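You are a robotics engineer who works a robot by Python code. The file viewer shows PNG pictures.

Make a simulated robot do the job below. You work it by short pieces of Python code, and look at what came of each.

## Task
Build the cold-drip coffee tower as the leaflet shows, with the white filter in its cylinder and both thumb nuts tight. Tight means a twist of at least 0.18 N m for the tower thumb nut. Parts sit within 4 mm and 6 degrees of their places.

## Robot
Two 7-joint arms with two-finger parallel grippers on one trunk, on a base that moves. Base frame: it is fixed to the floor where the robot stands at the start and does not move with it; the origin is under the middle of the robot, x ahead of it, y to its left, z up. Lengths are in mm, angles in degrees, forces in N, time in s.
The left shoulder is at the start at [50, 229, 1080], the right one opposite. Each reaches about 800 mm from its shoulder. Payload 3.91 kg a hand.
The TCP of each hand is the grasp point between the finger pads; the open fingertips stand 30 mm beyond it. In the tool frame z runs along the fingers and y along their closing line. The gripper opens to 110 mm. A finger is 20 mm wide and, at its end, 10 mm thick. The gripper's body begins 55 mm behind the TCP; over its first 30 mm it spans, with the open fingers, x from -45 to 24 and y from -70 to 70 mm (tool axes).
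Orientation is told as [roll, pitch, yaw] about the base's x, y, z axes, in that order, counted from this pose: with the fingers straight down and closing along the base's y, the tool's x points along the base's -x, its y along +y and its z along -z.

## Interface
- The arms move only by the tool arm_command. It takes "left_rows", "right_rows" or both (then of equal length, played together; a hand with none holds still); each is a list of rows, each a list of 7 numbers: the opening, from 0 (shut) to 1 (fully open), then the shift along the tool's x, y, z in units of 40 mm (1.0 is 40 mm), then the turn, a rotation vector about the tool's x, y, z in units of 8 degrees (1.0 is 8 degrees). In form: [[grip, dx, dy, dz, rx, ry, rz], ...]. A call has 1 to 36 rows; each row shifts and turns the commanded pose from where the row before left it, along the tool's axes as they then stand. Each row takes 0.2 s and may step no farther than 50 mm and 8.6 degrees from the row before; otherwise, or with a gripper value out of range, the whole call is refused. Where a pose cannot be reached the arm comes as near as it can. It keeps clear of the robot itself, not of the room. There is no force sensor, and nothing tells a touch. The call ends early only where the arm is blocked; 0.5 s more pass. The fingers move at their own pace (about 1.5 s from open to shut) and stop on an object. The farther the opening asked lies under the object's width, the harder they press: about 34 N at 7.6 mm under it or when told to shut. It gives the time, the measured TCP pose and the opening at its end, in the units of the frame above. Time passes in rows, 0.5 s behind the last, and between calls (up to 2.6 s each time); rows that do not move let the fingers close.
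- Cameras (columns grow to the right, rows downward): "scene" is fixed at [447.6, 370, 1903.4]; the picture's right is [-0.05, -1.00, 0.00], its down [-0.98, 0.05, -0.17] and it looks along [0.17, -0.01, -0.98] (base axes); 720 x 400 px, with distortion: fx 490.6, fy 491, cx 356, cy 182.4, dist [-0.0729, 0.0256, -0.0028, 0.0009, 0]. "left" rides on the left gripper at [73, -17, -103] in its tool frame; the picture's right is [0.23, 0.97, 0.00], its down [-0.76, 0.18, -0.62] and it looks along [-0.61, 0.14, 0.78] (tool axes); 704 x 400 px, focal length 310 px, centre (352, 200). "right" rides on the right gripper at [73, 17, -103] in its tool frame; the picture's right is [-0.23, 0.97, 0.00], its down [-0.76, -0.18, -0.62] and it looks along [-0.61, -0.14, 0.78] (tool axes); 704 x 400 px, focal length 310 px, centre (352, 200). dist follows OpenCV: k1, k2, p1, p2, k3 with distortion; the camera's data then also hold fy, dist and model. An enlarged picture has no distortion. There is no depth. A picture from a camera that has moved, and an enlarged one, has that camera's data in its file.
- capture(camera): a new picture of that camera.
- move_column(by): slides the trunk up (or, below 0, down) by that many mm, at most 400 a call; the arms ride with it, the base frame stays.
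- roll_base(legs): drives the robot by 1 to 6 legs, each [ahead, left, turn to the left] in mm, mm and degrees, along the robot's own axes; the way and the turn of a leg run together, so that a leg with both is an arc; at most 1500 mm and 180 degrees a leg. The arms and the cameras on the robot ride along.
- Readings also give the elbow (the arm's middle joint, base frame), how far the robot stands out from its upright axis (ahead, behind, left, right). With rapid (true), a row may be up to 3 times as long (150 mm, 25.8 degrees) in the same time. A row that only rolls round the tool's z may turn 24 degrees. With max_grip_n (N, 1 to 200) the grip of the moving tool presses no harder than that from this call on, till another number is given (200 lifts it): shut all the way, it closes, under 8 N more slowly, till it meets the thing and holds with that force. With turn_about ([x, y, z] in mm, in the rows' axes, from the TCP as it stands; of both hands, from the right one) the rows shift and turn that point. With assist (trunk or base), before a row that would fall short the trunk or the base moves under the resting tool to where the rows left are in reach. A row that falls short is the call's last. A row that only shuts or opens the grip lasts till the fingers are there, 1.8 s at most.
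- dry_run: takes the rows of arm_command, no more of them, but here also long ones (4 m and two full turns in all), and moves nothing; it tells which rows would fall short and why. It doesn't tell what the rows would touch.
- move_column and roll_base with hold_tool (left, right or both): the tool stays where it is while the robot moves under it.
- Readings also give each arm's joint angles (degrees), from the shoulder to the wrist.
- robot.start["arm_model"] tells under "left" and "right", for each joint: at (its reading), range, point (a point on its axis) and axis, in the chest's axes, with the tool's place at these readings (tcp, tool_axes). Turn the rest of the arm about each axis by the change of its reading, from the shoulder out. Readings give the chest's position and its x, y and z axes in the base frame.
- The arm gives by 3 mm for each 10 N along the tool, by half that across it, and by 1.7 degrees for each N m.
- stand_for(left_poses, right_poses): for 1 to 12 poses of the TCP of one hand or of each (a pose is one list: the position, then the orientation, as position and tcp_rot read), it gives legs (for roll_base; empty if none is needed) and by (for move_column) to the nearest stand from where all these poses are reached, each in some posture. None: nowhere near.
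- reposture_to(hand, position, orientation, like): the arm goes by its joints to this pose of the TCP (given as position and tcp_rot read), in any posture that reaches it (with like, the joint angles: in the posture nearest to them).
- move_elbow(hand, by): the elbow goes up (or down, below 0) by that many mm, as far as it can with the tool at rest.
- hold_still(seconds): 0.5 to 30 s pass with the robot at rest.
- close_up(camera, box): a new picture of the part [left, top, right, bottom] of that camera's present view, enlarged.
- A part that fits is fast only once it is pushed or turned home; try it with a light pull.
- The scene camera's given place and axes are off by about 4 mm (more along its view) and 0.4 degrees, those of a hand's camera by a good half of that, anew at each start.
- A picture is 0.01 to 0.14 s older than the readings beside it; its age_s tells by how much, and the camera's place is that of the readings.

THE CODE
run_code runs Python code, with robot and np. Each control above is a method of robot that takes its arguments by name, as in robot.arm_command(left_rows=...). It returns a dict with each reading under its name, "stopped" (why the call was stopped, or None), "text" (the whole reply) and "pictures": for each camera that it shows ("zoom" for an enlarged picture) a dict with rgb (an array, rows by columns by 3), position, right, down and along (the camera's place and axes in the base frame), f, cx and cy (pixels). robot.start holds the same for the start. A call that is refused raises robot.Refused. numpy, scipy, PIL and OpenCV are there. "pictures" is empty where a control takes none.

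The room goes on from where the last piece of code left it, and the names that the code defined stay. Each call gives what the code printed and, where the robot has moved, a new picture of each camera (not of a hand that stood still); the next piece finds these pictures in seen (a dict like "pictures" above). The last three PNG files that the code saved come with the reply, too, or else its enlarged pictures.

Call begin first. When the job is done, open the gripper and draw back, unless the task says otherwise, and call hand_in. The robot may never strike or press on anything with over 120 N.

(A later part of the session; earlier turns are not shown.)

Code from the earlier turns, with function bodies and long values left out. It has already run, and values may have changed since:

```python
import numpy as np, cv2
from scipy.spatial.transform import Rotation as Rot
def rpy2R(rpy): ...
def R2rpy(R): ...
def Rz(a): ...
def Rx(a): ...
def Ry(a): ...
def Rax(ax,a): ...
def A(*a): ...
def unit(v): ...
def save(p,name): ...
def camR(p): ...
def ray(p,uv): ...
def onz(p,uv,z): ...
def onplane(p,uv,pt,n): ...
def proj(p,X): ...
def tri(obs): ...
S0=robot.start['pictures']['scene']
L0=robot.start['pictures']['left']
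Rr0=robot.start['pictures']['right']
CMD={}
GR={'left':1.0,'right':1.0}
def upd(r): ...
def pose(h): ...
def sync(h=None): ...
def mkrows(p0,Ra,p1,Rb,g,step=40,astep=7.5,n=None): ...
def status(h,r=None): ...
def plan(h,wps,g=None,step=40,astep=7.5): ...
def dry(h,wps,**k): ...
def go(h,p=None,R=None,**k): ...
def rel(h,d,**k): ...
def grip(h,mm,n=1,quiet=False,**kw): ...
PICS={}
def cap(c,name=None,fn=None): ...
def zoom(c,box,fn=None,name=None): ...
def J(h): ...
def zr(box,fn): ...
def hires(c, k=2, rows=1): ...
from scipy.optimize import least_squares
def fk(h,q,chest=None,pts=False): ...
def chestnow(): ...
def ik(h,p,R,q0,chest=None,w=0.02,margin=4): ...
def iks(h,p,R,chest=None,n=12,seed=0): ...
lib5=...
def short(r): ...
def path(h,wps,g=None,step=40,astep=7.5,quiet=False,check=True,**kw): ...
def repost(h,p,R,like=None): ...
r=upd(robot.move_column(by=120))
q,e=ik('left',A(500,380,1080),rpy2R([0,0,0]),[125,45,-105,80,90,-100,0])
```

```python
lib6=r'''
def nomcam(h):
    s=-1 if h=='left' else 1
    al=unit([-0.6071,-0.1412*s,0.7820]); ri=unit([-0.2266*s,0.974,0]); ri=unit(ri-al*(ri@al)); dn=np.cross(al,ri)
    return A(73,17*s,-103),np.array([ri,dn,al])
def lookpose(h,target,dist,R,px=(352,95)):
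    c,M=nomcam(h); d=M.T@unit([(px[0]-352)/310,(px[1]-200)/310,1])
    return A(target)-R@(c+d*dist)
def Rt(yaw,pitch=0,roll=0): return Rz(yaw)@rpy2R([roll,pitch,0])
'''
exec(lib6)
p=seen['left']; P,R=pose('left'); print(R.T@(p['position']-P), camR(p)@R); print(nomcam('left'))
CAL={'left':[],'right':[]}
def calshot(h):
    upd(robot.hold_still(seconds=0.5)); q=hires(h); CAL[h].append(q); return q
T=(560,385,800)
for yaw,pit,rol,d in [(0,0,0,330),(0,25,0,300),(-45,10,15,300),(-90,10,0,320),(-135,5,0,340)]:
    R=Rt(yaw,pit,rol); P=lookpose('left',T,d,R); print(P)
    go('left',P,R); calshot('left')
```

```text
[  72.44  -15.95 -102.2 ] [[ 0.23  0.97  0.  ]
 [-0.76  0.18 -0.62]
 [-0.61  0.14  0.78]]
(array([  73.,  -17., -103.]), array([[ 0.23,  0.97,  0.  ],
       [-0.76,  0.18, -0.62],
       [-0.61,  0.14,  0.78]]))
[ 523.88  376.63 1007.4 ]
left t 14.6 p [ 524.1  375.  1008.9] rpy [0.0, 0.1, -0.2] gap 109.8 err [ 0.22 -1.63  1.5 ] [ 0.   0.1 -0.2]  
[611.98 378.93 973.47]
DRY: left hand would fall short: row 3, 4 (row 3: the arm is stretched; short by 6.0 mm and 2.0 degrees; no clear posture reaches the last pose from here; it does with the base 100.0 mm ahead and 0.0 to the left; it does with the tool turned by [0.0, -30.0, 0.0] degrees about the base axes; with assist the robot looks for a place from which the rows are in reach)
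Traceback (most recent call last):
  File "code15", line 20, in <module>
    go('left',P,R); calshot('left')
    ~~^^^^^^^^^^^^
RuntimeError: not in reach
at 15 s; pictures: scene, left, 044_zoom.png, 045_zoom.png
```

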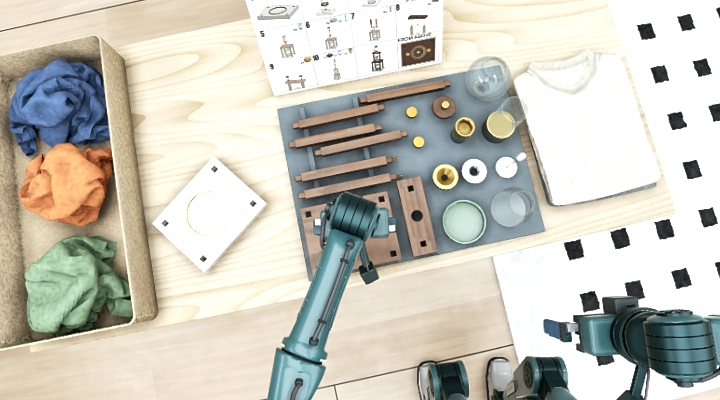

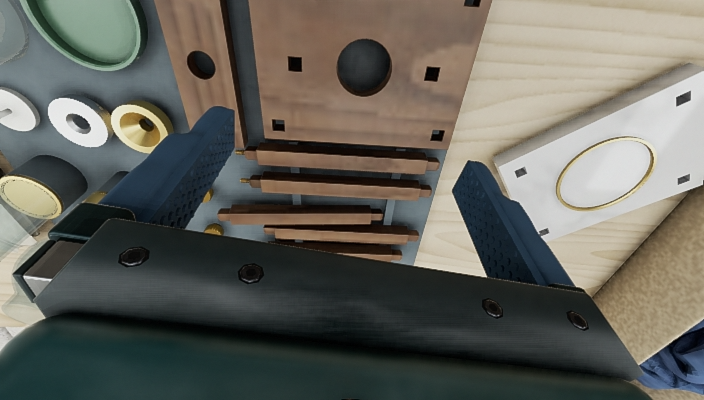

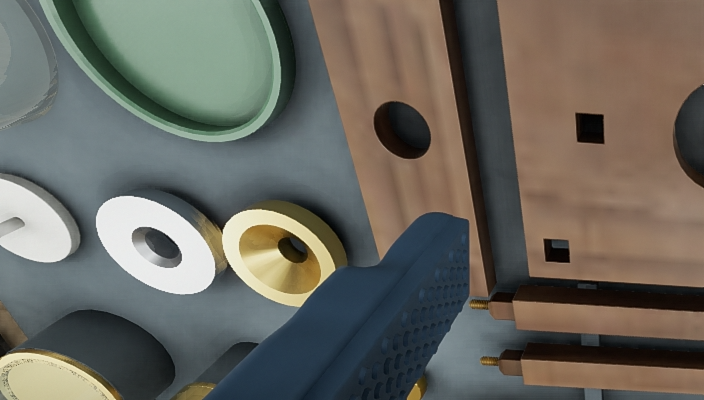

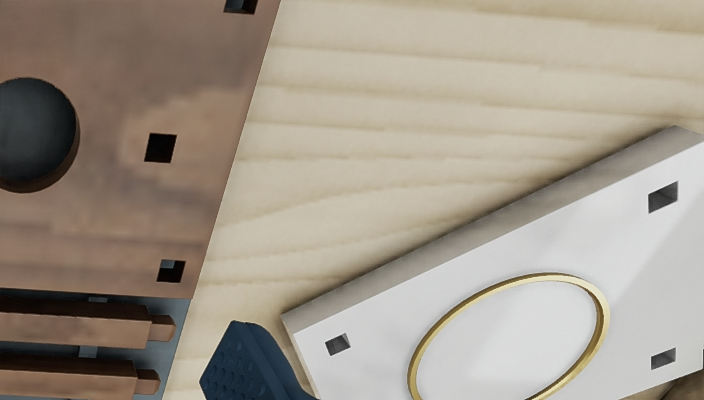

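```python
status('left')
go('left',(480,400,1090),Rt(-135,-20,0)); J('left')
print(onz(seen['scene'],(445,360),450),onz(seen['scene'],(430,362),50))
```

```text
left t 15.1 p [ 523.7  375.2 1008.7] rpy [0.0, 0.0, -0.2] gap 109.8 err [-0.18 -1.43  1.3 ] [ 0.   0.  -0.2]  
left t 19.2 p [ 480.8  400.2 1089.5] rpy [0.2, -20.2, -135.1] gap 109.8 err [ 0.8  0.2 -0.5] [-0.27  0.01 -0.03]  
left [99.4, 58.0, -92.5, 68.3, 110.0, -107.8, -120.9] elbow [229.1, 478.4, 1231.6] chest [0.0, -0.7, 1202.5]
[173.61 128.84 450.  ] [ 94.33 117.79  50.  ]
at 19 s; pictures: scene, left
```

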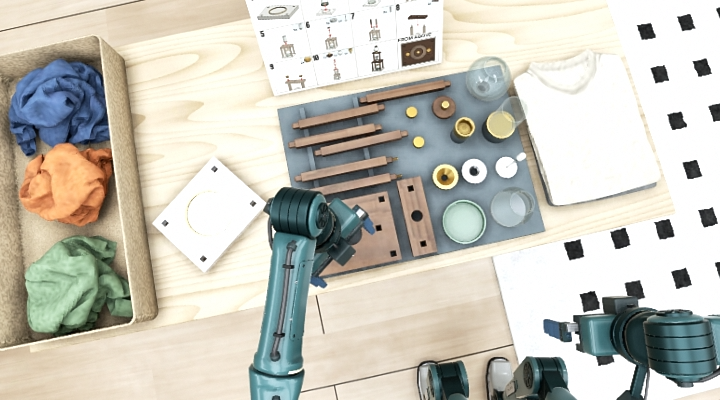

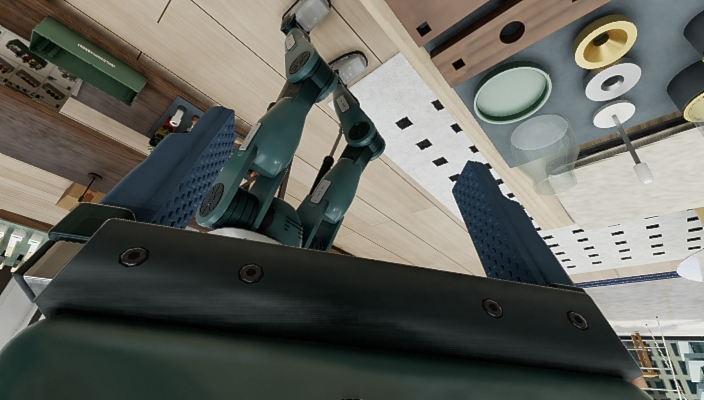

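```python
print(onz(L0,(562,20),0),onz(Rr0,(267,82),0))
go('left',(400,300,1130),Rt(0))
r=upd(robot.roll_base(legs=[[0,370,8],[170,0,0]])); print(r['text']); sync()
```

```text
[ 334.72 1099.23    0.  ] [ 568.93 -335.64    0.  ]
left t 23.3 p [ 400.1  300.4 1130. ] rpy [0.1, 0.1, -0.2] gap 109.8 err [0.1 0.4 0. ] [ 0.1  0.1 -0.2]  
time_s: 28.5
left_position: [502.6, 742.3, 1129.6]
left_tcp_rot: [0.1, 0.1, 7.1]
left_finger_gap: 109.8
left_joint angles: [116.6, 65.1, -99.4, 111.5, 105.8, -99.9, 46.5]
left_elbow: [262.8, 915.4, 1262.1]
right_position: [487.8, 473.2, 1181.6]
right_tcp_rot: [0.0, 0.1, 7.4]
right_finger_gap: 110.0
right_joint angles: [109.5, 9.1, -79.2, 96.9, -68.9, 100.8, -88.4]
right_elbow: [514.2, 176.8, 1308.0]
trunk travel left (down, up): [-421.0, 82.0]
robot x, y, heading: [144.3, 389.7, 7.5]
stands out: [449.0, 295.0, 567.0, 312.0]
chest position: [144.5, 394.2, 1201.0]
chest axes: [[0.9918, 0.1281, -0.0005], [-0.1281, 0.9918, 0.0], [0.0005, 0.0001, 1.0]]
at 28 s; pictures: scene, right, left
```

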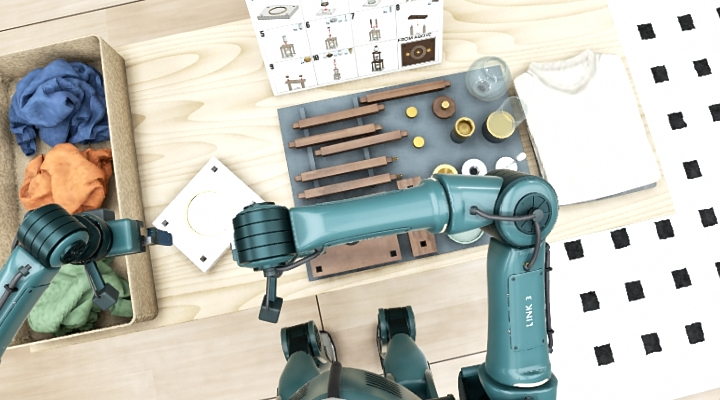

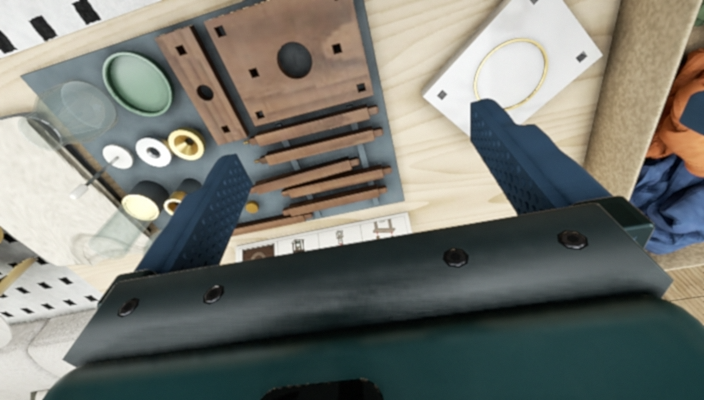

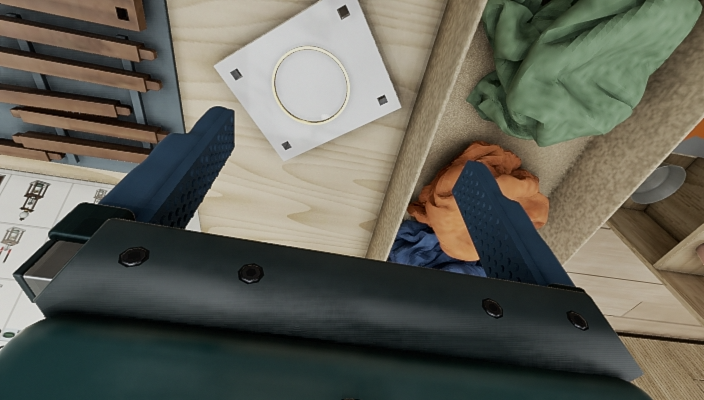

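```python
r=upd(robot.roll_base(legs=[[60,0,0]])); print(r['robot x, y, heading'],r['stopped']); sync()
go('right',(600,100,1130),Rt(8)); J('right')
CAL={'left':[],'right':[]}
T=(590,690,800)
def calrun(h,T,lst):
    for yaw,pit,rol,d in lst:
        R=Rt(yaw,pit,rol); P=lookpose(h,T,d,R); print(yaw,pit,rol,P)
        try: go(h,P,R,quiet=True)
        except RuntimeError as e: continue
        calshot(h); status(h)
calrun('left',T,[(45,0,0,330),(45,25,0,300),(0,10,15,300),(0,-10,0,320),(-45,10,0,290),(-45,0,-20,340),(-90,10,0,340),(-130,10,0,350)])
save(np.vstack([cv2.resize(q['rgb'],None,fx=.5,fy=.5,interpolation=cv2.INTER_AREA) for q in CAL['left']]),'a.png')
```

```text
[204.6, 400.5, 7.6] None
right t 32.2 p [ 601.6   96.6 1128.6] rpy [0.5, 0.1, 7.9] gap 110.0 err [ 1.6 -3.4 -1.4] [ 0.48  0.17 -0.1 ]  
right [101.2, 78.0, -78.9, 117.7, -76.9, 108.0, -138.4] elbow [402.8, -104.6, 1222.7] chest [203.6, 402.0, 1201.3]
45 0 0 [ 570.38  658.54 1007.4 ]
left t 34.3 p [ 569.5  659.3 1007.3] rpy [0.0, -0.2, 44.7] gap 109.8 err [-0.88  0.76 -0.1 ] [ 0.14 -0.14 -0.3 ]  
45 25 0 [631.05 722.47 973.47]
left t 36.0 p [629.4 723.1 973. ] rpy [0.2, 25.0, 44.8] gap 109.8 err [-1.65  0.63 -0.47] [ 0.13  0.13 -0.28]  
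0 10 15 [593.98 637.76 973.45]
left t 38.5 p [592.6 638.2 974.5] rpy [15.1, 10.1, 0.0] gap 109.8 err [-1.38  0.44  1.05] [ 0.1   0.1  -0.02]  
0 -10 0 [523.31 682.4  989.29]
left t 40.4 p [522.4 682.  988.1] rpy [0.0, -10.0, 0.0] gap 109.8 err [-0.91 -0.4  -1.19] [0. 0. 0.]  
-45 10 0 [591.16 681.35 971.17]
left t 42.7 p [590.2 681.4 971. ] rpy [0.1, 10.3, -45.1] gap 109.8 err [-0.96  0.05 -0.17] [ 0.28  0.14 -0.12]  
-45 0 -20 [ 608.48  764.24 1006.86]
left t 44.2 p [ 606.8  764.1 1008.9] rpy [-19.8, 0.2, -44.8] gap 109.8 err [-1.68 -0.14  2.04] [0.28 0.   0.2 ]  
-90 10 0 [ 580.86  691.18 1020.36]
left t 46.4 p [ 578.3  692.8 1020.9] rpy [0.0, 10.0, -90.2] gap 109.8 err [-2.56  1.62  0.54] [ 0.  -0.  -0.2]  
-130 10 0 [ 584.21  698.52 1030.2 ]
left t 48.5 p [ 584.2  700.2 1029.6] rpy [-0.3, 9.8, -129.9] gap 109.8 err [-0.01  1.68 -0.6 ] [0.04 0.35 0.15]
at 48 s; pictures: scene, right, left, a.png
```

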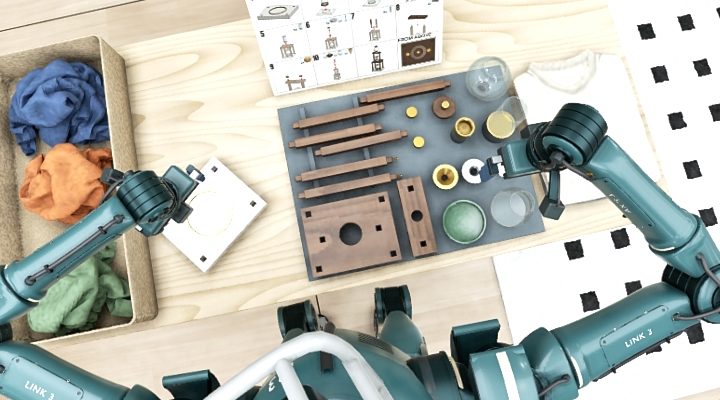

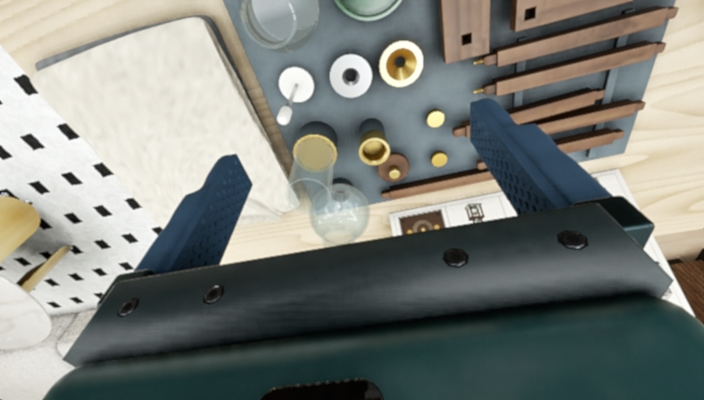

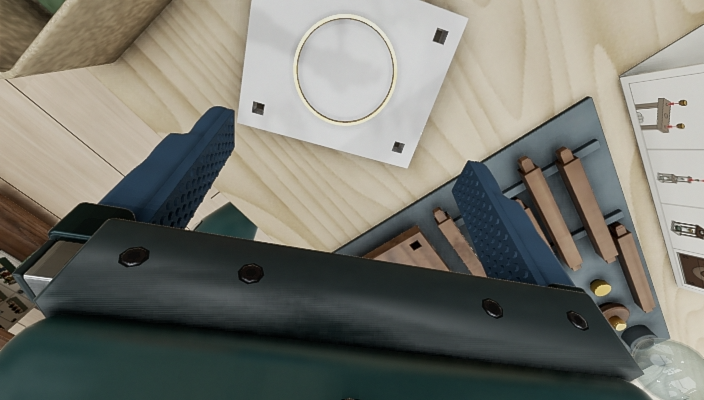

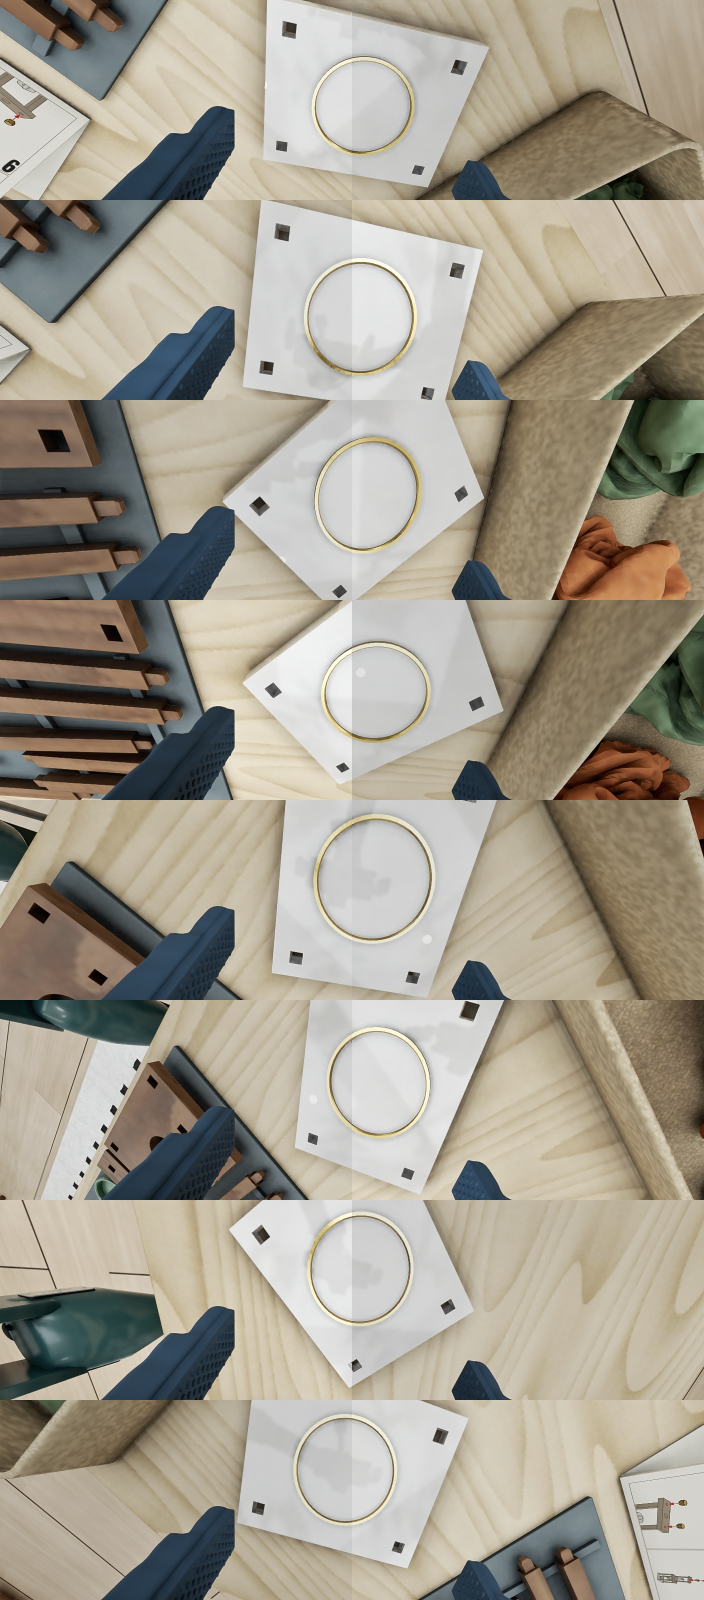

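```python
T=(520,385,800)
calrun('left',T,[(-90,0,0,350),(-45,15,0,330),(0,15,-10,340)])
go('left',(480,760,1130),Rt(8))
calrun('right',T,[(8,15,0,340),(50,10,0,340),(50,25,15,320),(95,0,0,350),(95,20,-15,330),(140,10,0,350),(8,5,20,350),(-35,20,0,340)])
J('right')
save(np.vstack([cv2.resize(q['rgb'],None,fx=.5,fy=.5,interpolation=cv2.INTER_AREA) for q in CAL['left'][8:]+CAL['right']]),'a.png')
```

```text
-90 0 0 [ 510.09  427.73 1026.21]
left t 51.0 p [ 509.3  429.6 1026.7] rpy [0.0, 0.1, -89.9] gap 109.8 err [-0.79  1.87  0.49] [0.1 0.  0.1]  
-45 15 0 [ 527.37  365.79 1009.68]
left t 53.3 p [ 526.9  367.1 1009.9] rpy [0.2, 15.1, -45.0] gap 109.8 err [-0.47  1.31  0.22] [ 0.21 -0.07 -0.05]  
0 15 -10 [ 537.59  413.65 1017.98]
left t 55.6 p [ 537.   415.1 1017.6] rpy [-9.9, 15.1, 0.0] gap 109.8 err [-0.59  1.45 -0.38] [ 0.1   0.1  -0.03]  
left t 58.1 p [ 482.1  761.9 1128.9] rpy [-0.3, 0.1, 7.8] gap 109.8 err [ 2.1  1.9 -1.1] [-0.31  0.06 -0.2 ]  
8 15 0 [ 536.58  396.56 1019.62]
right t 60.9 p [ 536.8  398.1 1022.4] rpy [0.1, 15.0, 7.8] gap 110.0 err [0.22 1.54 2.78] [ 0.1   0.01 -0.23]  
50 10 0 [ 512.24  389.97 1020.36]
right t 63.0 p [ 513.6  390.1 1020.4] rpy [-0.2, 10.0, 50.1] gap 110.0 err [1.36 0.13 0.04] [-0.13 -0.15  0.13]  
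50 25 15 [587.   396.55 988.98]
right t 64.6 p [587.5 396.  989.7] rpy [15.0, 24.9, 49.9] gap 110.0 err [ 0.5  -0.55  0.72] [ 0.08 -0.06 -0.1 ]  
95 0 0 [ 513.85  341.57 1026.21]
right t 67.1 p [ 513.8  341.2 1026.6] rpy [0.0, -0.2, 95.0] gap 110.0 err [-0.05 -0.37  0.39] [0.2  0.02 0.  ]  
95 20 -15 [455.52 413.33 998.57]
right t 68.8 p [456.4 412.7 998.2] rpy [-15.5, 20.0, 95.0] gap 110.0 err [ 0.88 -0.63 -0.37] [ 0.04 -0.47  0.17]  
140 10 0 [ 515.77  375.61 1030.2 ]
DRY: right hand would fall short: row 3, 4, 5, 6 (row 3: joint 7 at its end (1 is at the shoulder); short by 3.0 mm and 2.0 degrees; another posture of the arm reaches the last pose; with assist the robot looks for a place from which the rows are in reach)
8 5 20 [ 505.96  314.3  1018.86]
right t 72.5 p [ 507.   314.  1019.2] rpy [19.9, 4.6, 7.8] gap 110.0 err [ 1.04 -0.3   0.34] [-0.04 -0.41 -0.19]  
-35 20 0 [ 555.64  371.21 1017.22]
right t 74.8 p [ 555.8  372.1 1018.6] rpy [0.2, 20.1, -34.9] gap 110.0 err [0.16 0.89 1.38] [ 0.21 -0.03  0.03]  
right [93.6, 38.2, -95.4, 115.1, -70.9, 76.4, -63.8] elbow [555.7, 35.2, 1216.4] chest [202.1, 401.0, 1204.1]
at 75 s; pictures: scene, right, left, a.png
```

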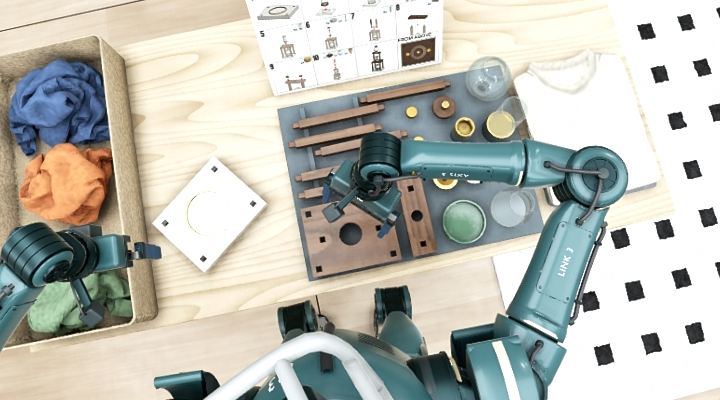

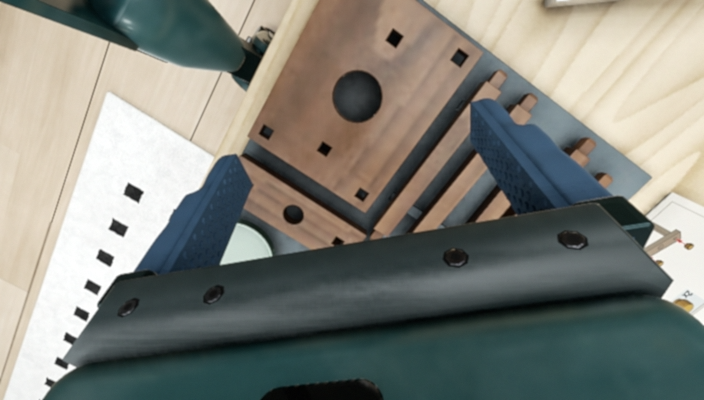

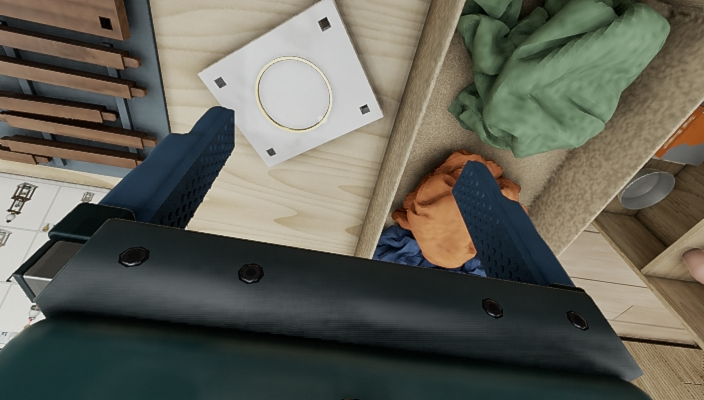

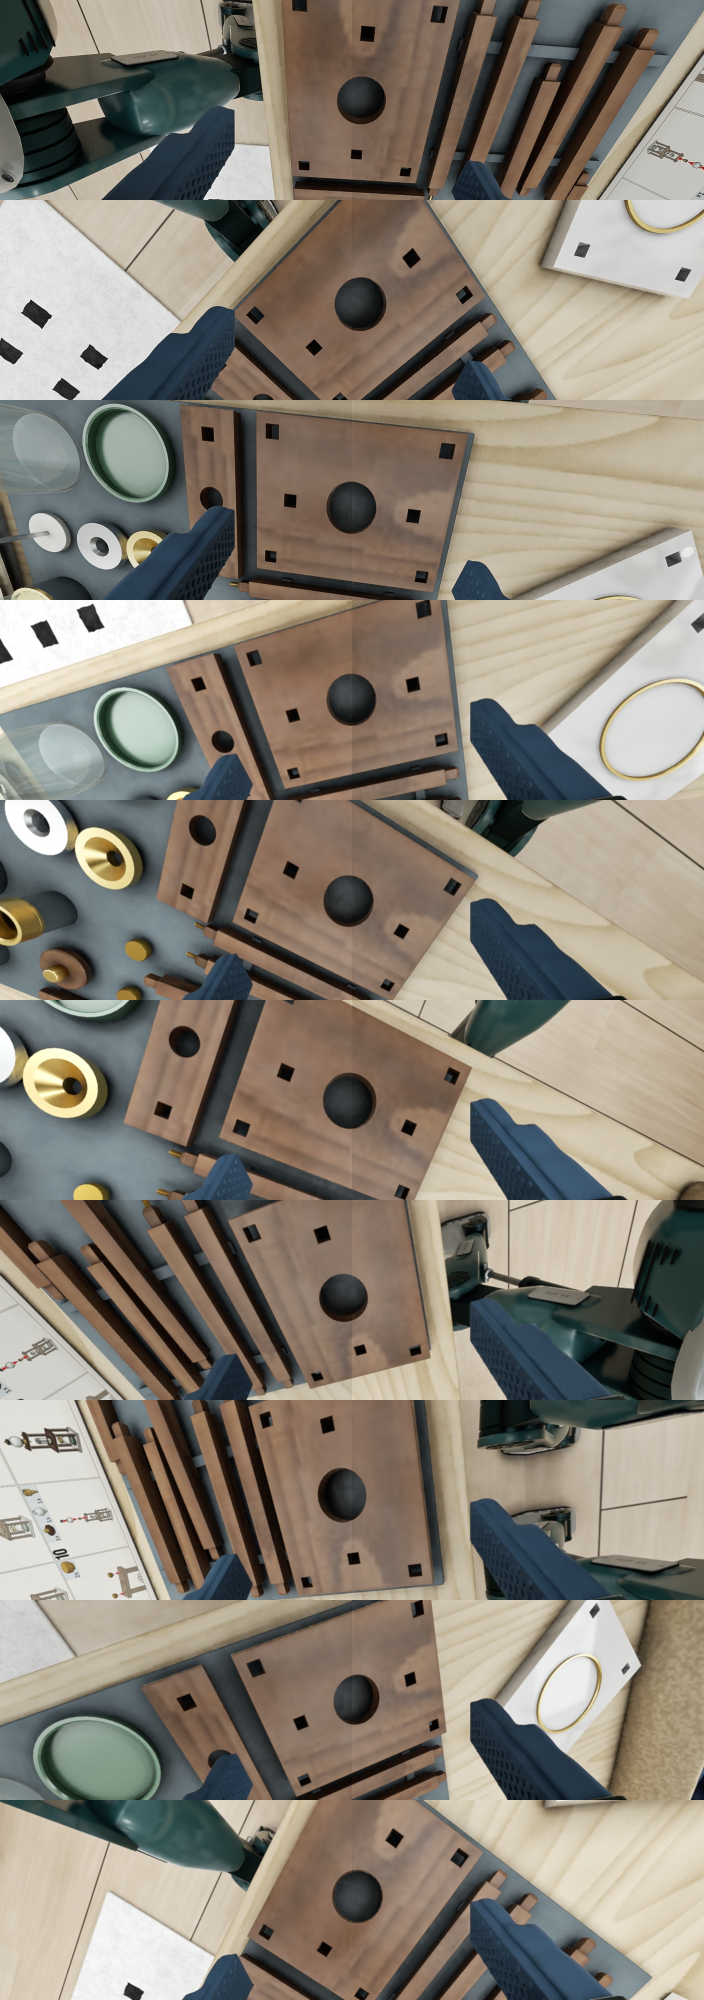

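```python
lib7=r'''
def ortho(p,c,z,half=(25,25),s=5,ang=0):
    # top view around c; picture up = direction ang (base heading), picture left = ang+90
    a,b=half; ex=A(np.cos(np.radians(ang)),np.sin(np.radians(ang)),0); ey=A(-ex[1],ex[0],0)
    I,Jj=np.meshgrid(np.arange(int(2*a*s)),np.arange(int(2*b*s)),indexing='ij')
    def f(j,i): return A(c[0],c[1],z)+np.multiply.outer(a-(np.asarray(i)+.5)/s,ex)+np.multiply.outer(b-(np.asarray(j)+.5)/s,ey)
    uv=proj(p,f(Jj,I)).astype(np.float32)-PO
    im=cv2.remap(p['rgb'],uv[...,0],uv[...,1],cv2.INTER_LINEAR,borderValue=(0,255,0))
    return im,f
PO=np.float32(0.5)
def findhole(p,c,z,half=17,s=6,ang=0,amin=110,amax=260,th=0.68):
    im,f=ortho(p,c,z,(half,half),s,ang); g=cv2.GaussianBlur(im[...,0].astype(np.float32),(0,0),1.2)
    bg=np.percentile(g,60); m=(g<bg*th).astype(np.uint8)
    n,lab,st,ce=cv2.connectedComponentsWithStats(m); best=None
    for k in range(1,n):
        x,y,w,h,ar=st[k]
        if x==0 or y==0 or x+w==m.shape[1] or y+h==m.shape[0]: continue
        pts=np.argwhere(lab==k)[:,::-1].astype(np.float32); hull=cv2.convexHull(pts); M=cv2.moments(hull)
        if not amin<M['m00']/s/s<amax: continue
        (cx,cy),(rw,rh),an=cv2.minAreaRect(pts)
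        if M['m00']<0.82*rw*rh or abs(rw-rh)/s>2: continue
        best=(f(cx,cy),(rw+1)/s,(rh+1)/s)
    return best,im
'''
exec(lib7)
pts={}
for n,uv in dict(b0=(214,168),b1=(254,203),b2=(205,259),b3=(166,222)).items(): pts[n]=onz(S0,uv,802)
for n,uv in dict(s0=(307,213),s1=(381,199),s2=(393,253),s3=(318,269),s4=(322,239),s5=(378,227),t0=(409,188),t1=(422,243)).items(): pts[n]=onz(S0,uv,805)
print(pts)
def detect(pts,corr=lambda q:q):
    obs=[]
    for h in CAL:
        for i,q in enumerate(CAL[h]):
            qq=corr(q)
            for n,c in pts.items():
                uv=proj(qq,c)
                if not(0<uv[0]<1408 and 0<uv[1]<400) or (c-qq['position'])@qq['along']<0: continue
                b,im=findhole(qq,c,c[2],half=22)
                if b is not None: obs.append((h,i,n,proj(qq,b[0]),b[1],b[2],b[0]))
    return obs
obs=detect(pts)
for n in pts:
    o=[x for x in obs if x[2]==n]
    if len(o)>1: print(n,len(o),*tri([(CAL[x[0]][x[1]],x[3]) for x in o]),np.median([x[4:6] for x in o]))
```

```text
{'b0': array([690.61, 685.7 , 802.  ]), 'b1': array([604.86, 594.1 , 802.  ]), 'b2': array([483.54, 707.01, 802.  ]), 'b3': array([570.74, 796.71, 802.  ]), 's0': array([575.9 , 474.04, 805.  ]), 's1': array([599.32, 305.78, 805.  ]), 's2': array([476.97, 286.21, 805.  ]), 's3': array([450.14, 454.12, 805.  ]), 's4': array([515.94, 442.59, 805.  ]), 's5': array([536.46, 316.19, 805.  ]), 't0': array([621.22, 240.79, 805.  ]), 't1': array([495.68, 220.17, 805.  ])}
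b0 3 [697.88 704.67 782.34] [1.74, 0.81, 1.21] 12.253101984659832
b2 2 [487.98 740.2  772.47] [1.05, 1.05] 12.068421045939129
b3 4 [573.55 820.93 782.43] [1.67, 0.73, 2.55, 2.59] 12.22045071919759
s0 11 [577.39 480.96 807.02] [0.46, 1.34, 0.25, 1.34, 1.85, 2.11, 1.38, 2.32, 1.85, 2.22, 2.52] 13.537729899088543
s1 8 [603.67 313.99 808.11] [0.32, 2.55, 1.75, 1.21, 0.93, 2.34, 2.04, 2.33] 13.17120615641276
s2 7 [480.78 295.31 808.02] [1.59, 0.73, 1.41, 2.02, 2.22, 1.46, 1.58] 13.488382339477539
s3 7 [454.77 460.57 806.52] [0.59, 0.74, 2.34, 1.57, 2.05, 1.84, 1.15] 13.44055430094401
s4 11 [518.78 450.97 806.96] [0.74, 0.19, 1.6, 2.21, 1.71, 1.26, 1.55, 2.52, 1.93, 1.98, 2.32] 13.231591542561848
s5 10 [538.99 324.25 808.16] [0.21, 1.41, 2.46, 1.78, 1.4, 0.88, 2.62, 1.84, 2.09, 1.89] 13.40326436360677
t0 2 [626.22 244.96 798.23] [0.78, 0.78] 12.9580078125
t1 3 [499.38 226.59 798.51] [2.52, 2.29, 0.87] 12.880187352498371
at 75 s; pictures: none, as the robot has not moved
```

```python
pts.update(b0=A(697,704,782),b1=A(611,610,782),b2=A(487,726,782),b3=A(573,820,782),s0=A(577,481,807),s1=A(603,314,807),s2=A(481,295,807),s3=A(455,460,807),s4=A(519,451,807),s5=A(539,324,807),t0=A(626,245,798),t1=A(499,226,798))
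HE={'left':np.zeros(6),'right':np.zeros(6),'scene':np.zeros(6)}
def corr(p,cam=None,x=None):
    cam=cam or p['cam']; x=HE[cam] if x is None else x
    q=dict(p); M=camR(p); q['position']=A(p['position'])+M.T@x[:3]
    M2=Rot.from_rotvec(np.radians(x[3:6])).as_matrix()@M
    q['right'],q['down'],q['along']=M2; return q
for it in range(2):
    obs=detect(pts,corr); names=list(pts)
    def res(x):
        he={'left':x[:6],'right':x[6:12]}; P=x[12:].reshape(-1,3); out=[]; cc={}
        for h,i,n,uv,*_ in obs:
            if (h,i) not in cc: cc[h,i]=corr(CAL[h][i],h,he[h])
            out.append(proj(cc[h,i],P[names.index(n)])-uv)
        return np.r_[np.ravel(out),x[:3]/4,x[6:9]/4,x[3:6]/.5,x[9:12]/.5]
    s=least_squares(res,np.r_[HE['left'],HE['right'],np.ravel([pts[n] for n in names])],loss='soft_l1')
    HE['left'],HE['right']=s.x[:6],s.x[6:12]; pts=dict(zip(names,s.x[12:].reshape(-1,3)))
    rr=s.fun[:-12].reshape(-1,2); print(len(obs),np.sqrt((rr**2).mean()),HE)
print(pts); print(np.sqrt(np.diag(np.linalg.inv(s.jac.T@s.jac)))[:12])
for h in CAL:
    for i in range(len(CAL[h])):
        k=[j for j,o in enumerate(obs) if o[0]==h and o[1]==i]; print(h,i,len(k),rr[k].mean(0),rr[k].std(0))
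for a,b in ['b0 b1'.split(),'b1 b2'.split(),'b2 b3'.split(),'b3 b0'.split(),'s0 s1'.split(),'s1 s2'.split(),'s2 s3'.split(),'s3 s0'.split(),'s4 s5'.split(),'t0 t1'.split()]:
    d=pts[b]-pts[a]; print(a,b,np.linalg.norm(d).round(2),np.degrees(np.arctan2(d[1],d[0])).round(2))
```

```text
89 0.9830615942860172 {'left': array([-0.15,  0.12, -1.4 , -0.13,  0.04,  0.13]), 'right': array([-1.97, -0.91, -0.42,  0.5 , -0.53, -0.07]), 'scene': array([0., 0., 0., 0., 0., 0.])}
89 0.982589263477941 {'left': array([-0.14,  0.09, -1.4 , -0.12,  0.04,  0.13]), 'right': array([-1.96, -0.91, -0.4 ,  0.5 , -0.53, -0.07]), 'scene': array([0., 0., 0., 0., 0., 0.])}
{'b0': array([694.88, 701.67, 787.05]), 'b1': array([609.79, 611.32, 786.67]), 'b2': array([487.87, 726.24, 787.54]), 'b3': array([572.23, 816.96, 787.81]), 's0': array([576.62, 481.16, 810.24]), 's1': array([604.02, 315.4 , 808.52]), 's2': array([481.33, 295.7 , 809.3 ]), 's3': array([454.25, 461.57, 808.76]), 's4': array([518.77, 451.66, 808.63]), 's5': array([539.53, 325.09, 808.11]), 't0': array([626.93, 247.67, 798.15]), 't1': array([500.58, 227.66, 800.07])}
[0.56 0.7  0.47 0.11 0.08 0.05 0.78 1.25 0.86 0.22 0.12 0.09]
left 0 4 [-2.2  -0.65] [0.6 0.4]
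left 1 3 [-0.11  0.35] [0.37 0.33]
left 2 4 [ 0.4  -0.03] [0.16 0.32]
left 3 4 [ 0.25 -0.08] [0.15 0.15]
left 4 4 [-0.39  1.08] [0.56 0.48]
left 5 6 [-0.05  0.24] [0.38 0.42]
left 6 3 [-1.12 -2.46] [0.06 0.28]
left 7 3 [-1.09  0.05] [0.24 0.38]
left 8 5 [1.68 1.4 ] [0.33 1.17]
left 9 6 [ 0.69 -0.12] [0.46 0.24]
left 10 8 [-0.09 -0.31] [0.21 0.46]
right 0 6 [ 1.31 -0.37] [0.23 0.14]
right 1 6 [-0.03  0.37] [0.78 0.24]
right 2 5 [-0.86  0.03] [0.56 0.19]
right 3 5 [1.  1.8] [0.28 0.23]
right 4 5 [ 0.29 -0.84] [0.42 0.23]
right 5 8 [-1.27  0.09] [0.83 0.41]
right 6 4 [-0.16 -0.69] [0.2  0.33]
b0 b1 124.11 -133.29
b1 b2 167.54 136.69
b2 b3 123.87 47.08
b3 b0 168.33 -43.23
s0 s1 168.01 -80.61
s1 s2 124.27 -170.88
s2 s3 168.07 99.27
s3 s0 123.94 9.09
s4 s5 128.26 -80.69
t0 t1 127.94 -171.0
at 75 s; pictures: none, as the robot has not moved
```

```python
def board(c,ang,offs): return [A(c)+Rz(ang)@A(a,b,0) for a,b in offs]
OB=[(62,84),(62,-84),(-62,-84),(-62,84)]
def allpts(x):
    b=board(x[0:3],x[3],[(62,-84),(-62,-84),(-62,84),(62,84)])
    s=board(x[4:7],x[7],OB+[(0,64),(0,-64)]); t=board(x[8:11],x[11],[(64,0),(-64,0)])
    return dict(zip(names,b+s+t))
views=sorted({(o[0],o[1]) for o in obs})
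def res(x):
    he={'left':x[:6],'right':x[6:12]}; P=allpts(x[12:24]); V=x[24:].reshape(-1,6); out=[]; cc={}
    for k,(h,i) in enumerate(views): cc[h,i]=corr(CAL[h][i],h,he[h]+V[k])
    for h,i,n,uv,*_ in obs: out.append((proj(cc[h,i],P[n])-uv)/0.3)
    return np.r_[np.ravel(out),x[:3]/2,x[6:9]/2,x[3:6]/.3,x[9:12]/.3,np.ravel(V/A(.4,.4,.4,.08,.08,.08))]
x0=np.r_[HE['left'],HE['right'],591,714,787,46.8,529,388,809,9.3,563.7,237.7,799,9,np.zeros(6*len(views))]
s=least_squares(res,x0,loss='soft_l1'); print(s.x[:12],s.x[12:24]); print(np.sqrt(np.diag(np.linalg.inv(s.jac.T@s.jac)))[:24]); print(s.fun[:2*len(obs)].std()*.3, s.x[24:].reshape(-1,6).std(0))
HE['left'],HE['right']=s.x[:6],s.x[6:12]; pts=allpts(s.x[12:24]); X24=s.x[12:24].copy()
go('right',(560,-20,1130),Rt(8))
zs=[zoom('scene',[140,145,285,285]),zoom('scene',[290,165,450,290])]
so=[]
for z in zs:
    for n,c in pts.items():
        b,im=findhole(z,c,c[2],half=25,amax=300,th=0.8 if n[0]=='b' else .68)
        if b is not None: so.append((z,n,proj(z,b[0]))); print(n,b[0]-c)
def rs(x): return np.r_[np.ravel([proj(corr(z,'scene',x),pts[n])-uv for z,n,uv in so])/.5,x[:3]/A(4,4,8),x[3:]/.4]
s2=least_squares(rs,np.zeros(6),loss='soft_l1'); print(s2.x,s2.fun*.5); HE['scene']=s2.x
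save(zs[1],'a.png')
```

```text
[ 0.29 -0.34 -0.47 -0.14  0.17  0.13 -0.88  1.22  0.24  0.09 -0.32 -0.16] [591.08 713.96 786.05  46.65 528.8  388.45 809.12   9.14 563.23 237.03 799.19   9.18]
[0.36 0.52 0.61 0.07 0.06 0.07 0.51 0.61 0.65 0.09 0.08 0.08 0.3  0.24 0.69 0.07 0.29 0.23 0.68 0.07 0.43 0.28 0.78 0.12]
0.09120381033021407 [0.24 0.22 0.41 0.06 0.05 0.04]
right t 77.5 p [ 560.3  -20.4 1128.8] rpy [0.2, -0.3, 7.9] gap 110.0 err [ 0.3 -0.4 -1.2] [ 0.24 -0.27 -0.1 ]  
b0 [ -3.8  -12.33   0.  ]
b1 [ -4.01 -11.31   0.  ]
b2 [ -3.33 -10.75   0.  ]
b3 [ -2.95 -11.82   0.  ]
s0 [ -4.56 -10.45   0.  ]
s3 [-4.73 -9.69  0.  ]
s4 [ -4.71 -10.22   0.  ]
s0 [ -4.55 -10.51   0.  ]
s1 [ -5.43 -10.73   0.  ]
s2 [-5.71 -9.96  0.  ]
s3 [-4.72 -9.72  0.  ]
s4 [ -4.72 -10.24   0.  ]
s5 [ -5.49 -10.21   0.  ]
t0 [ -5.79 -11.08   0.  ]
t1 [ -6.09 -10.32   0.  ]
[-1.04 -0.8   1.09 -0.2   0.52  0.27] [-0.19  0.08 -0.11  0.08  0.03 -0.17  0.06 -0.04  0.12  0.05  0.05 -0.07 -0.1   0.04  0.04  0.08 -0.02  0.06  0.07 -0.07  0.01 -0.07 -0.14  0.03
  0.14 -0.08 -0.07  0.07  0.06 -0.01 -0.13 -0.1   0.07 -0.24  0.65  0.33]
at 78 s; pictures: scene, right, a.png
```

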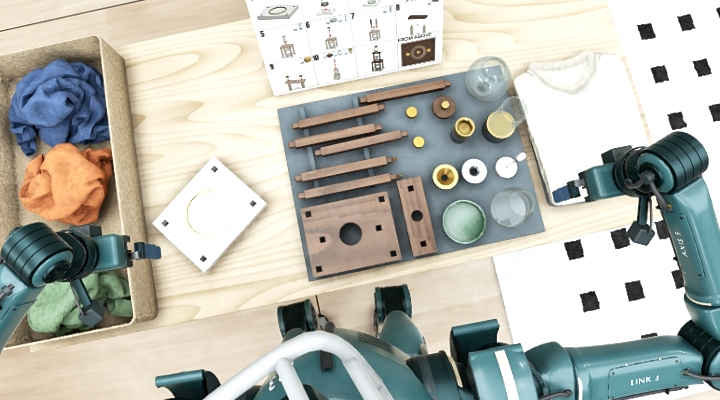

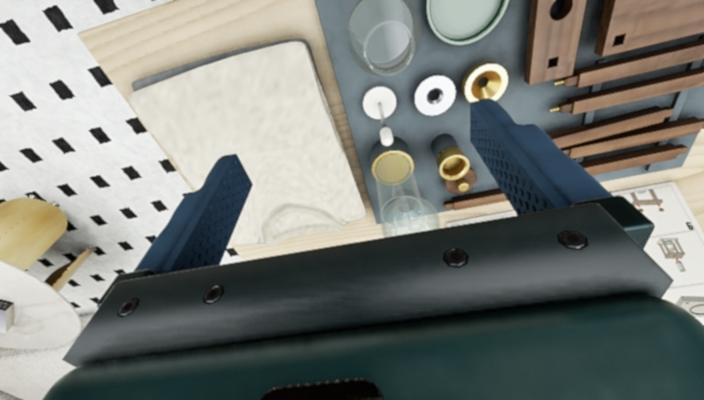

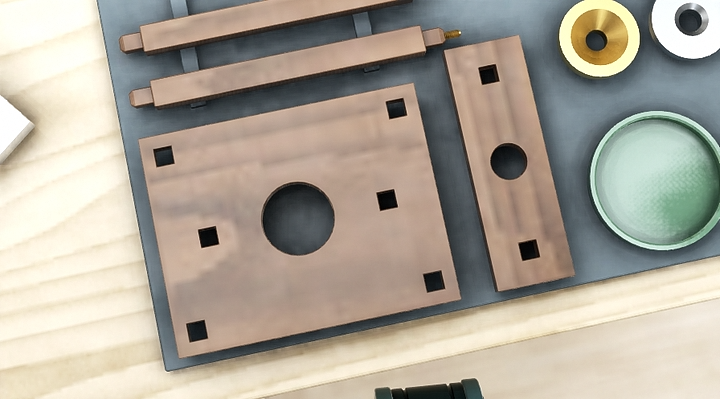

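```python
lib8=r'''
def shot(c,box=None,fn=None,name=None):
    p=cap(c) if box is None else zoom(c,box)
    p['cam']=c
    if c!='scene': p['tcp']=pose(c)
    p=corr(p)
    if fn: save(p,fn)
    if name: PICS[name]=p
    return p
def camnow(c):
    if c=='scene': return corr(S0,'scene')
    P,R=pose(c); c0,M=nomcam(c); M=M@R.T
    return corr(dict(position=P+R@c0,right=M[0],down=M[1],along=M[2],f=309.8,cx=352.,cy=200.),c)
def look(c,X,w,fn=None,name=None):
    # enlarged picture around the point X, w mm wide
    q=camnow(c); uv=proj(q,A(X)); d=(A(X)-q['position'])@q['along']; W=max(w/d*q['f'],40); H=W*400/(720 if c=='scene' else 704)
    FW=720 if c=='scene' else 704
    W=min(W,FW); H=min(H,400)
    l=np.clip(uv[0]-W/2,0,FW-W); t=np.clip(uv[1]-H/2,0,400-H)
    return shot(c,[l,t,l+W,t+H],fn,name)
def circ(x,y,z,r,n=90,a0=0,a1=360):
    a=np.radians(np.linspace(a0,a1,n,endpoint=False)); return np.c_[x+r*np.cos(a),y+r*np.sin(a),np.full(n,z)]
def overlay(p,curves,fn=None,k=1,col=(255,0,0)):
    im=cv2.resize(p['rgb'],None,fx=k,fy=k,interpolation=cv2.INTER_CUBIC).copy()
    for c in curves:
        for u in proj(p,np.atleast_2d(c)):
            if np.all(np.abs(u)<5000): cv2.circle(im,(int((u[0]*k-.5)*16),int((u[1]*k-.5)*16)),12,col,-1,cv2.LINE_AA,4)
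    if fn: save(im,fn)
    return im
'''
exec(lib8)
go('right',(520,-150,1130),Rt(8))
R=Rt(-55,-30); P=lookpose('left',(640,90,800),360,R); print(P)
go('left',(500,480,1080),Rt(-30,-10)); go('left',P,R); J('left')
upd(robot.hold_still(seconds=.5))
look('left',(570,70,800),330,'a.png','A1'); look('left',(680,80,810),300,'b.png','A2'); look('left',(800,90,840),380,'c.png','A3')
```

```text
DRY: right hand would fall short: row 2, 3, 4 (row 2: joint 6, 7 at its end (1 is at the shoulder); short by 8.0 mm and 0.0 degrees; another posture of the arm reaches the last pose; with assist the robot looks for a place from which the rows are in reach)
Traceback (most recent call last):
  File "code23", line 33, in <module>
    go('right',(520,-150,1130),Rt(8))
    ~~^^^^^^^^^^^^^^^^^^^^^^^^^^^^^^^
RuntimeError: not in reach
at 78 s; pictures: scene
```

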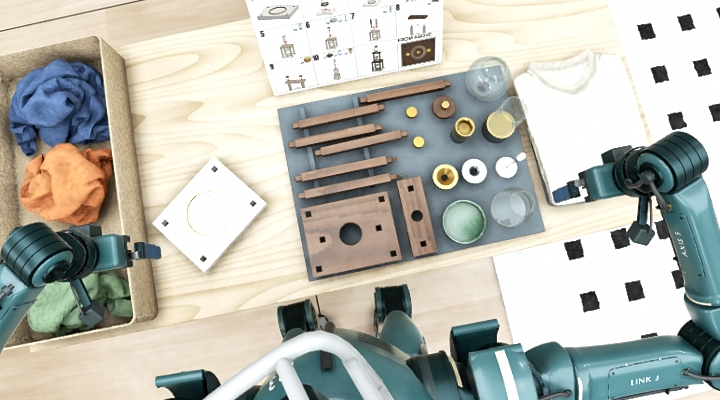

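```python
J('right')
q,e=ik('right',A(560,-100,1090),Rt(8),[110,70,-100,100,103,-100,42]); print(q,e)
repost('right',(560,-100,1090),Rt(8),like=q)
R=Rt(-55,-30); P=lookpose('left',(640,90,800),360,R); print(P)
go('left',(500,480,1080),Rt(-30,-10)); go('left',P,R); J('left')
upd(robot.hold_still(seconds=.5))
look('left',(570,70,800),330,'a.png','A1'); look('left',(680,80,810),300,'b.png','A2'); look('left',(800,90,840),380,'c.png','A3')
```

```text
right [103.3, 96.6, -78.4, 114.7, -80.4, 112.7, -160.8] elbow [306.0, -130.5, 1197.4] chest [203.5, 401.7, 1199.0]
[ 111.66  102.58  -92.39  104.98   90.33 -109.33    1.92] 0.007637263740697866
right t 83.5 p [ 560.6 -100.9 1088.2] rpy [0.1, 0.2, 7.8] gap 110.0 err [ 0.6 -0.9 -1.8] [ 0.07  0.21 -0.2 ]  
right [103.9, 102.4, -86.2, 104.7, 91.8, -107.8, 2.2] elbow [278.8, -130.5, 1187.8] chest [202.7, 400.4, 1196.7]
[540.81 213.04 981.03]
left t 85.6 p [ 498.9  480.  1079.8] rpy [0.1, -9.8, -30.3] gap 109.8 err [-1.1  0.  -0.2] [ 0.19  0.12 -0.28]  
left t 87.7 p [539.7 212.7 979.2] rpy [0.1, -29.7, -54.9] gap 109.8 err [-1.11 -0.34 -1.83] [0.3  0.1  0.15]  
left [98.0, -15.0, -105.2, 96.7, 69.0, -54.1, 60.0] elbow [526.8, 576.3, 1235.6] chest [202.6, 401.0, 1198.9]
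at 88 s; pictures: scene, right, left, a.png, b.png, c.png
```

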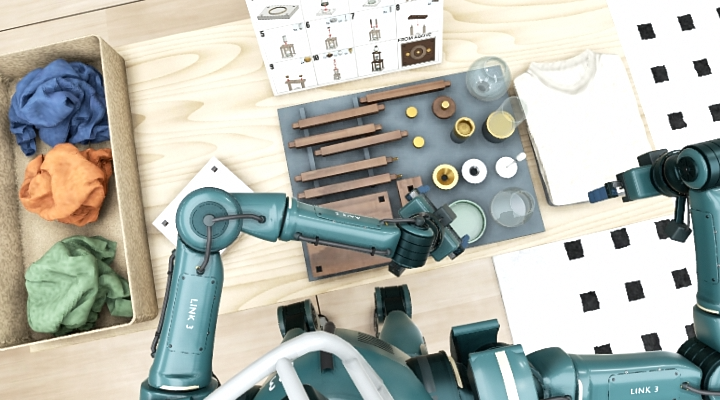

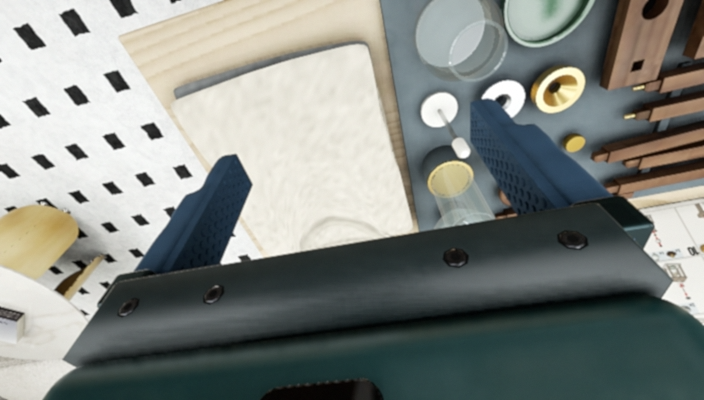

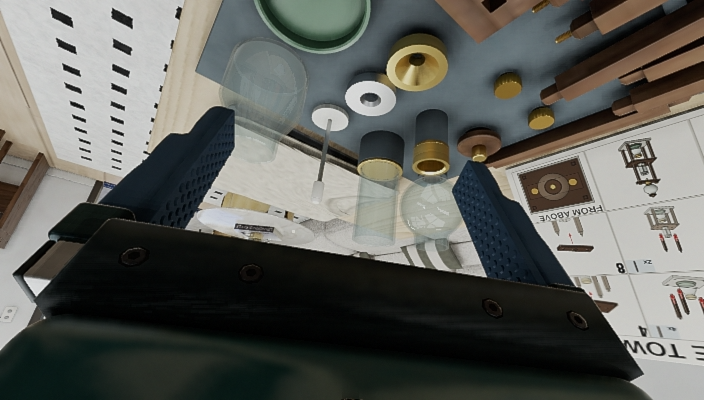

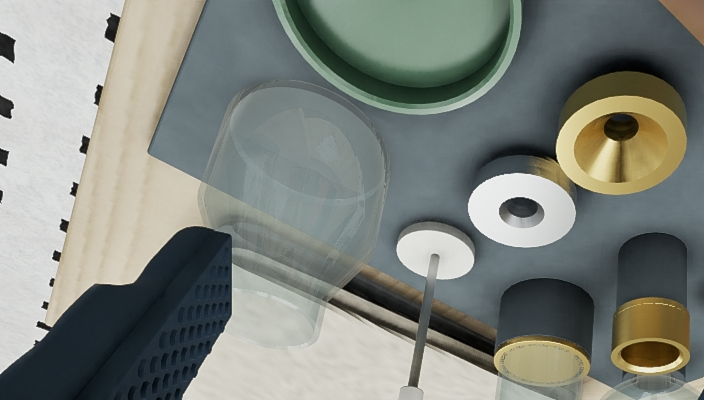

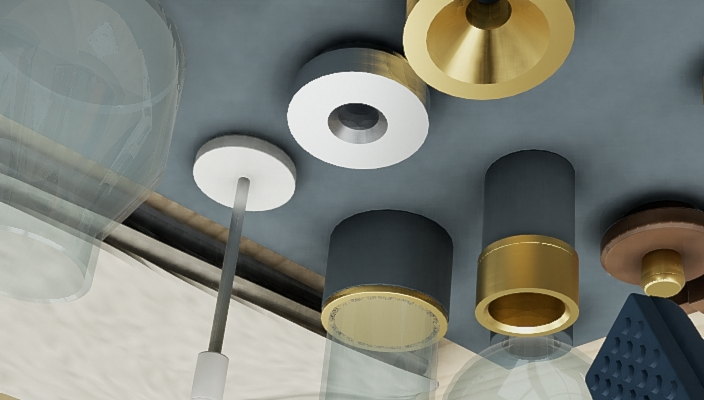

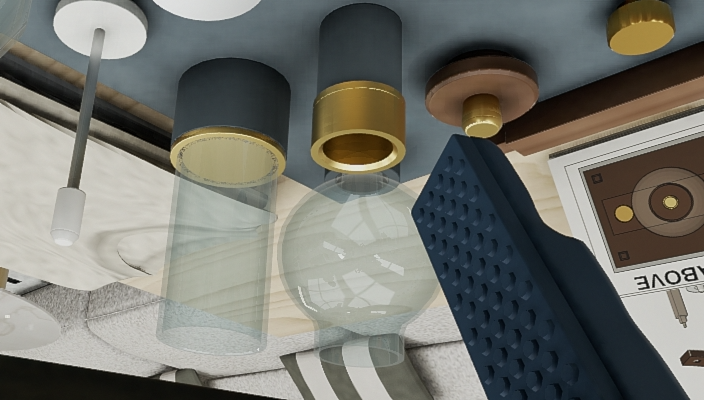

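```python
R=Rt(-25,-52); P=A(490,160,930)
go('left',P,R); J('left')
upd(robot.hold_still(seconds=.5))
def flip(p,fn): save(np.ascontiguousarray(p['rgb'][::-1,::-1]),fn)
flip(look('left',(570,20,840),300,None,'B1'),'a.png'); flip(look('left',(700,70,850),330,None,'B2'),'b.png'); flip(look('left',(800,90,850),330,None,'B3'),'c.png')
```

```text
DRY: left hand would fall short: row 4, 5 (row 4: the arm would meet the robot's body; short by 3.0 mm and 1.0 degrees; no clear posture reaches the last pose from here; it does with the base -100.0 mm ahead and 0.0 to the left; it does with the tool turned by [-8.0, 4.0, -12.0] degrees about the base axes; with assist the robot looks for a place from which the rows are in reach)
Traceback (most recent call last):
  File "code25", line 3, in <module>
    go('left',P,R); J('left')
    ~~^^^^^^^^^^^^
RuntimeError: not in reach
at 88 s; pictures: scene
```

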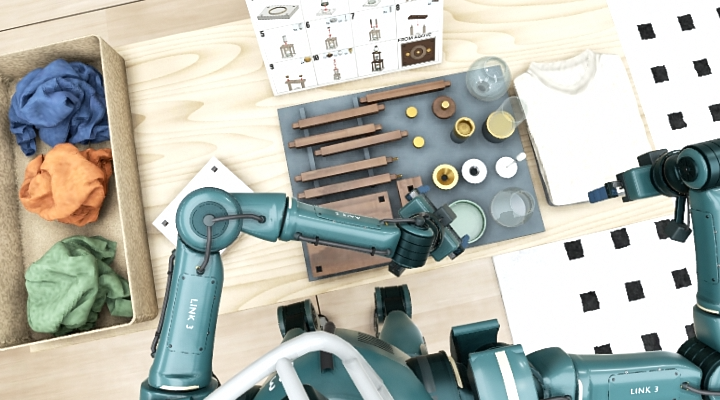

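```python
R=Rt(-68,-48); P=A(590,270,920)
go('left',P,R); J('left')
upd(robot.hold_still(seconds=.5))
def flip(p,fn): save(np.ascontiguousarray(p['rgb'][::-1,::-1]),fn)
flip(look('left',(570,20,840),300,None,'B1'),'a.png'); flip(look('left',(700,70,850),330,None,'B2'),'b.png'); flip(look('left',(820,70,850),330,None,'B3'),'c.png')
```

```text
left t 89.3 p [587.3 268.9 919.3] rpy [-0.3, -47.7, -67.9] gap 109.8 err [-2.7 -1.1 -0.7] [ 0.2   0.3  -0.12]  
left [86.6, 3.6, -114.3, 101.5, 39.7, -28.0, 55.5] elbow [532.9, 675.0, 1168.5] chest [203.4, 400.3, 1195.9]
at 90 s; pictures: scene, left, a.png, b.png, c.png
```

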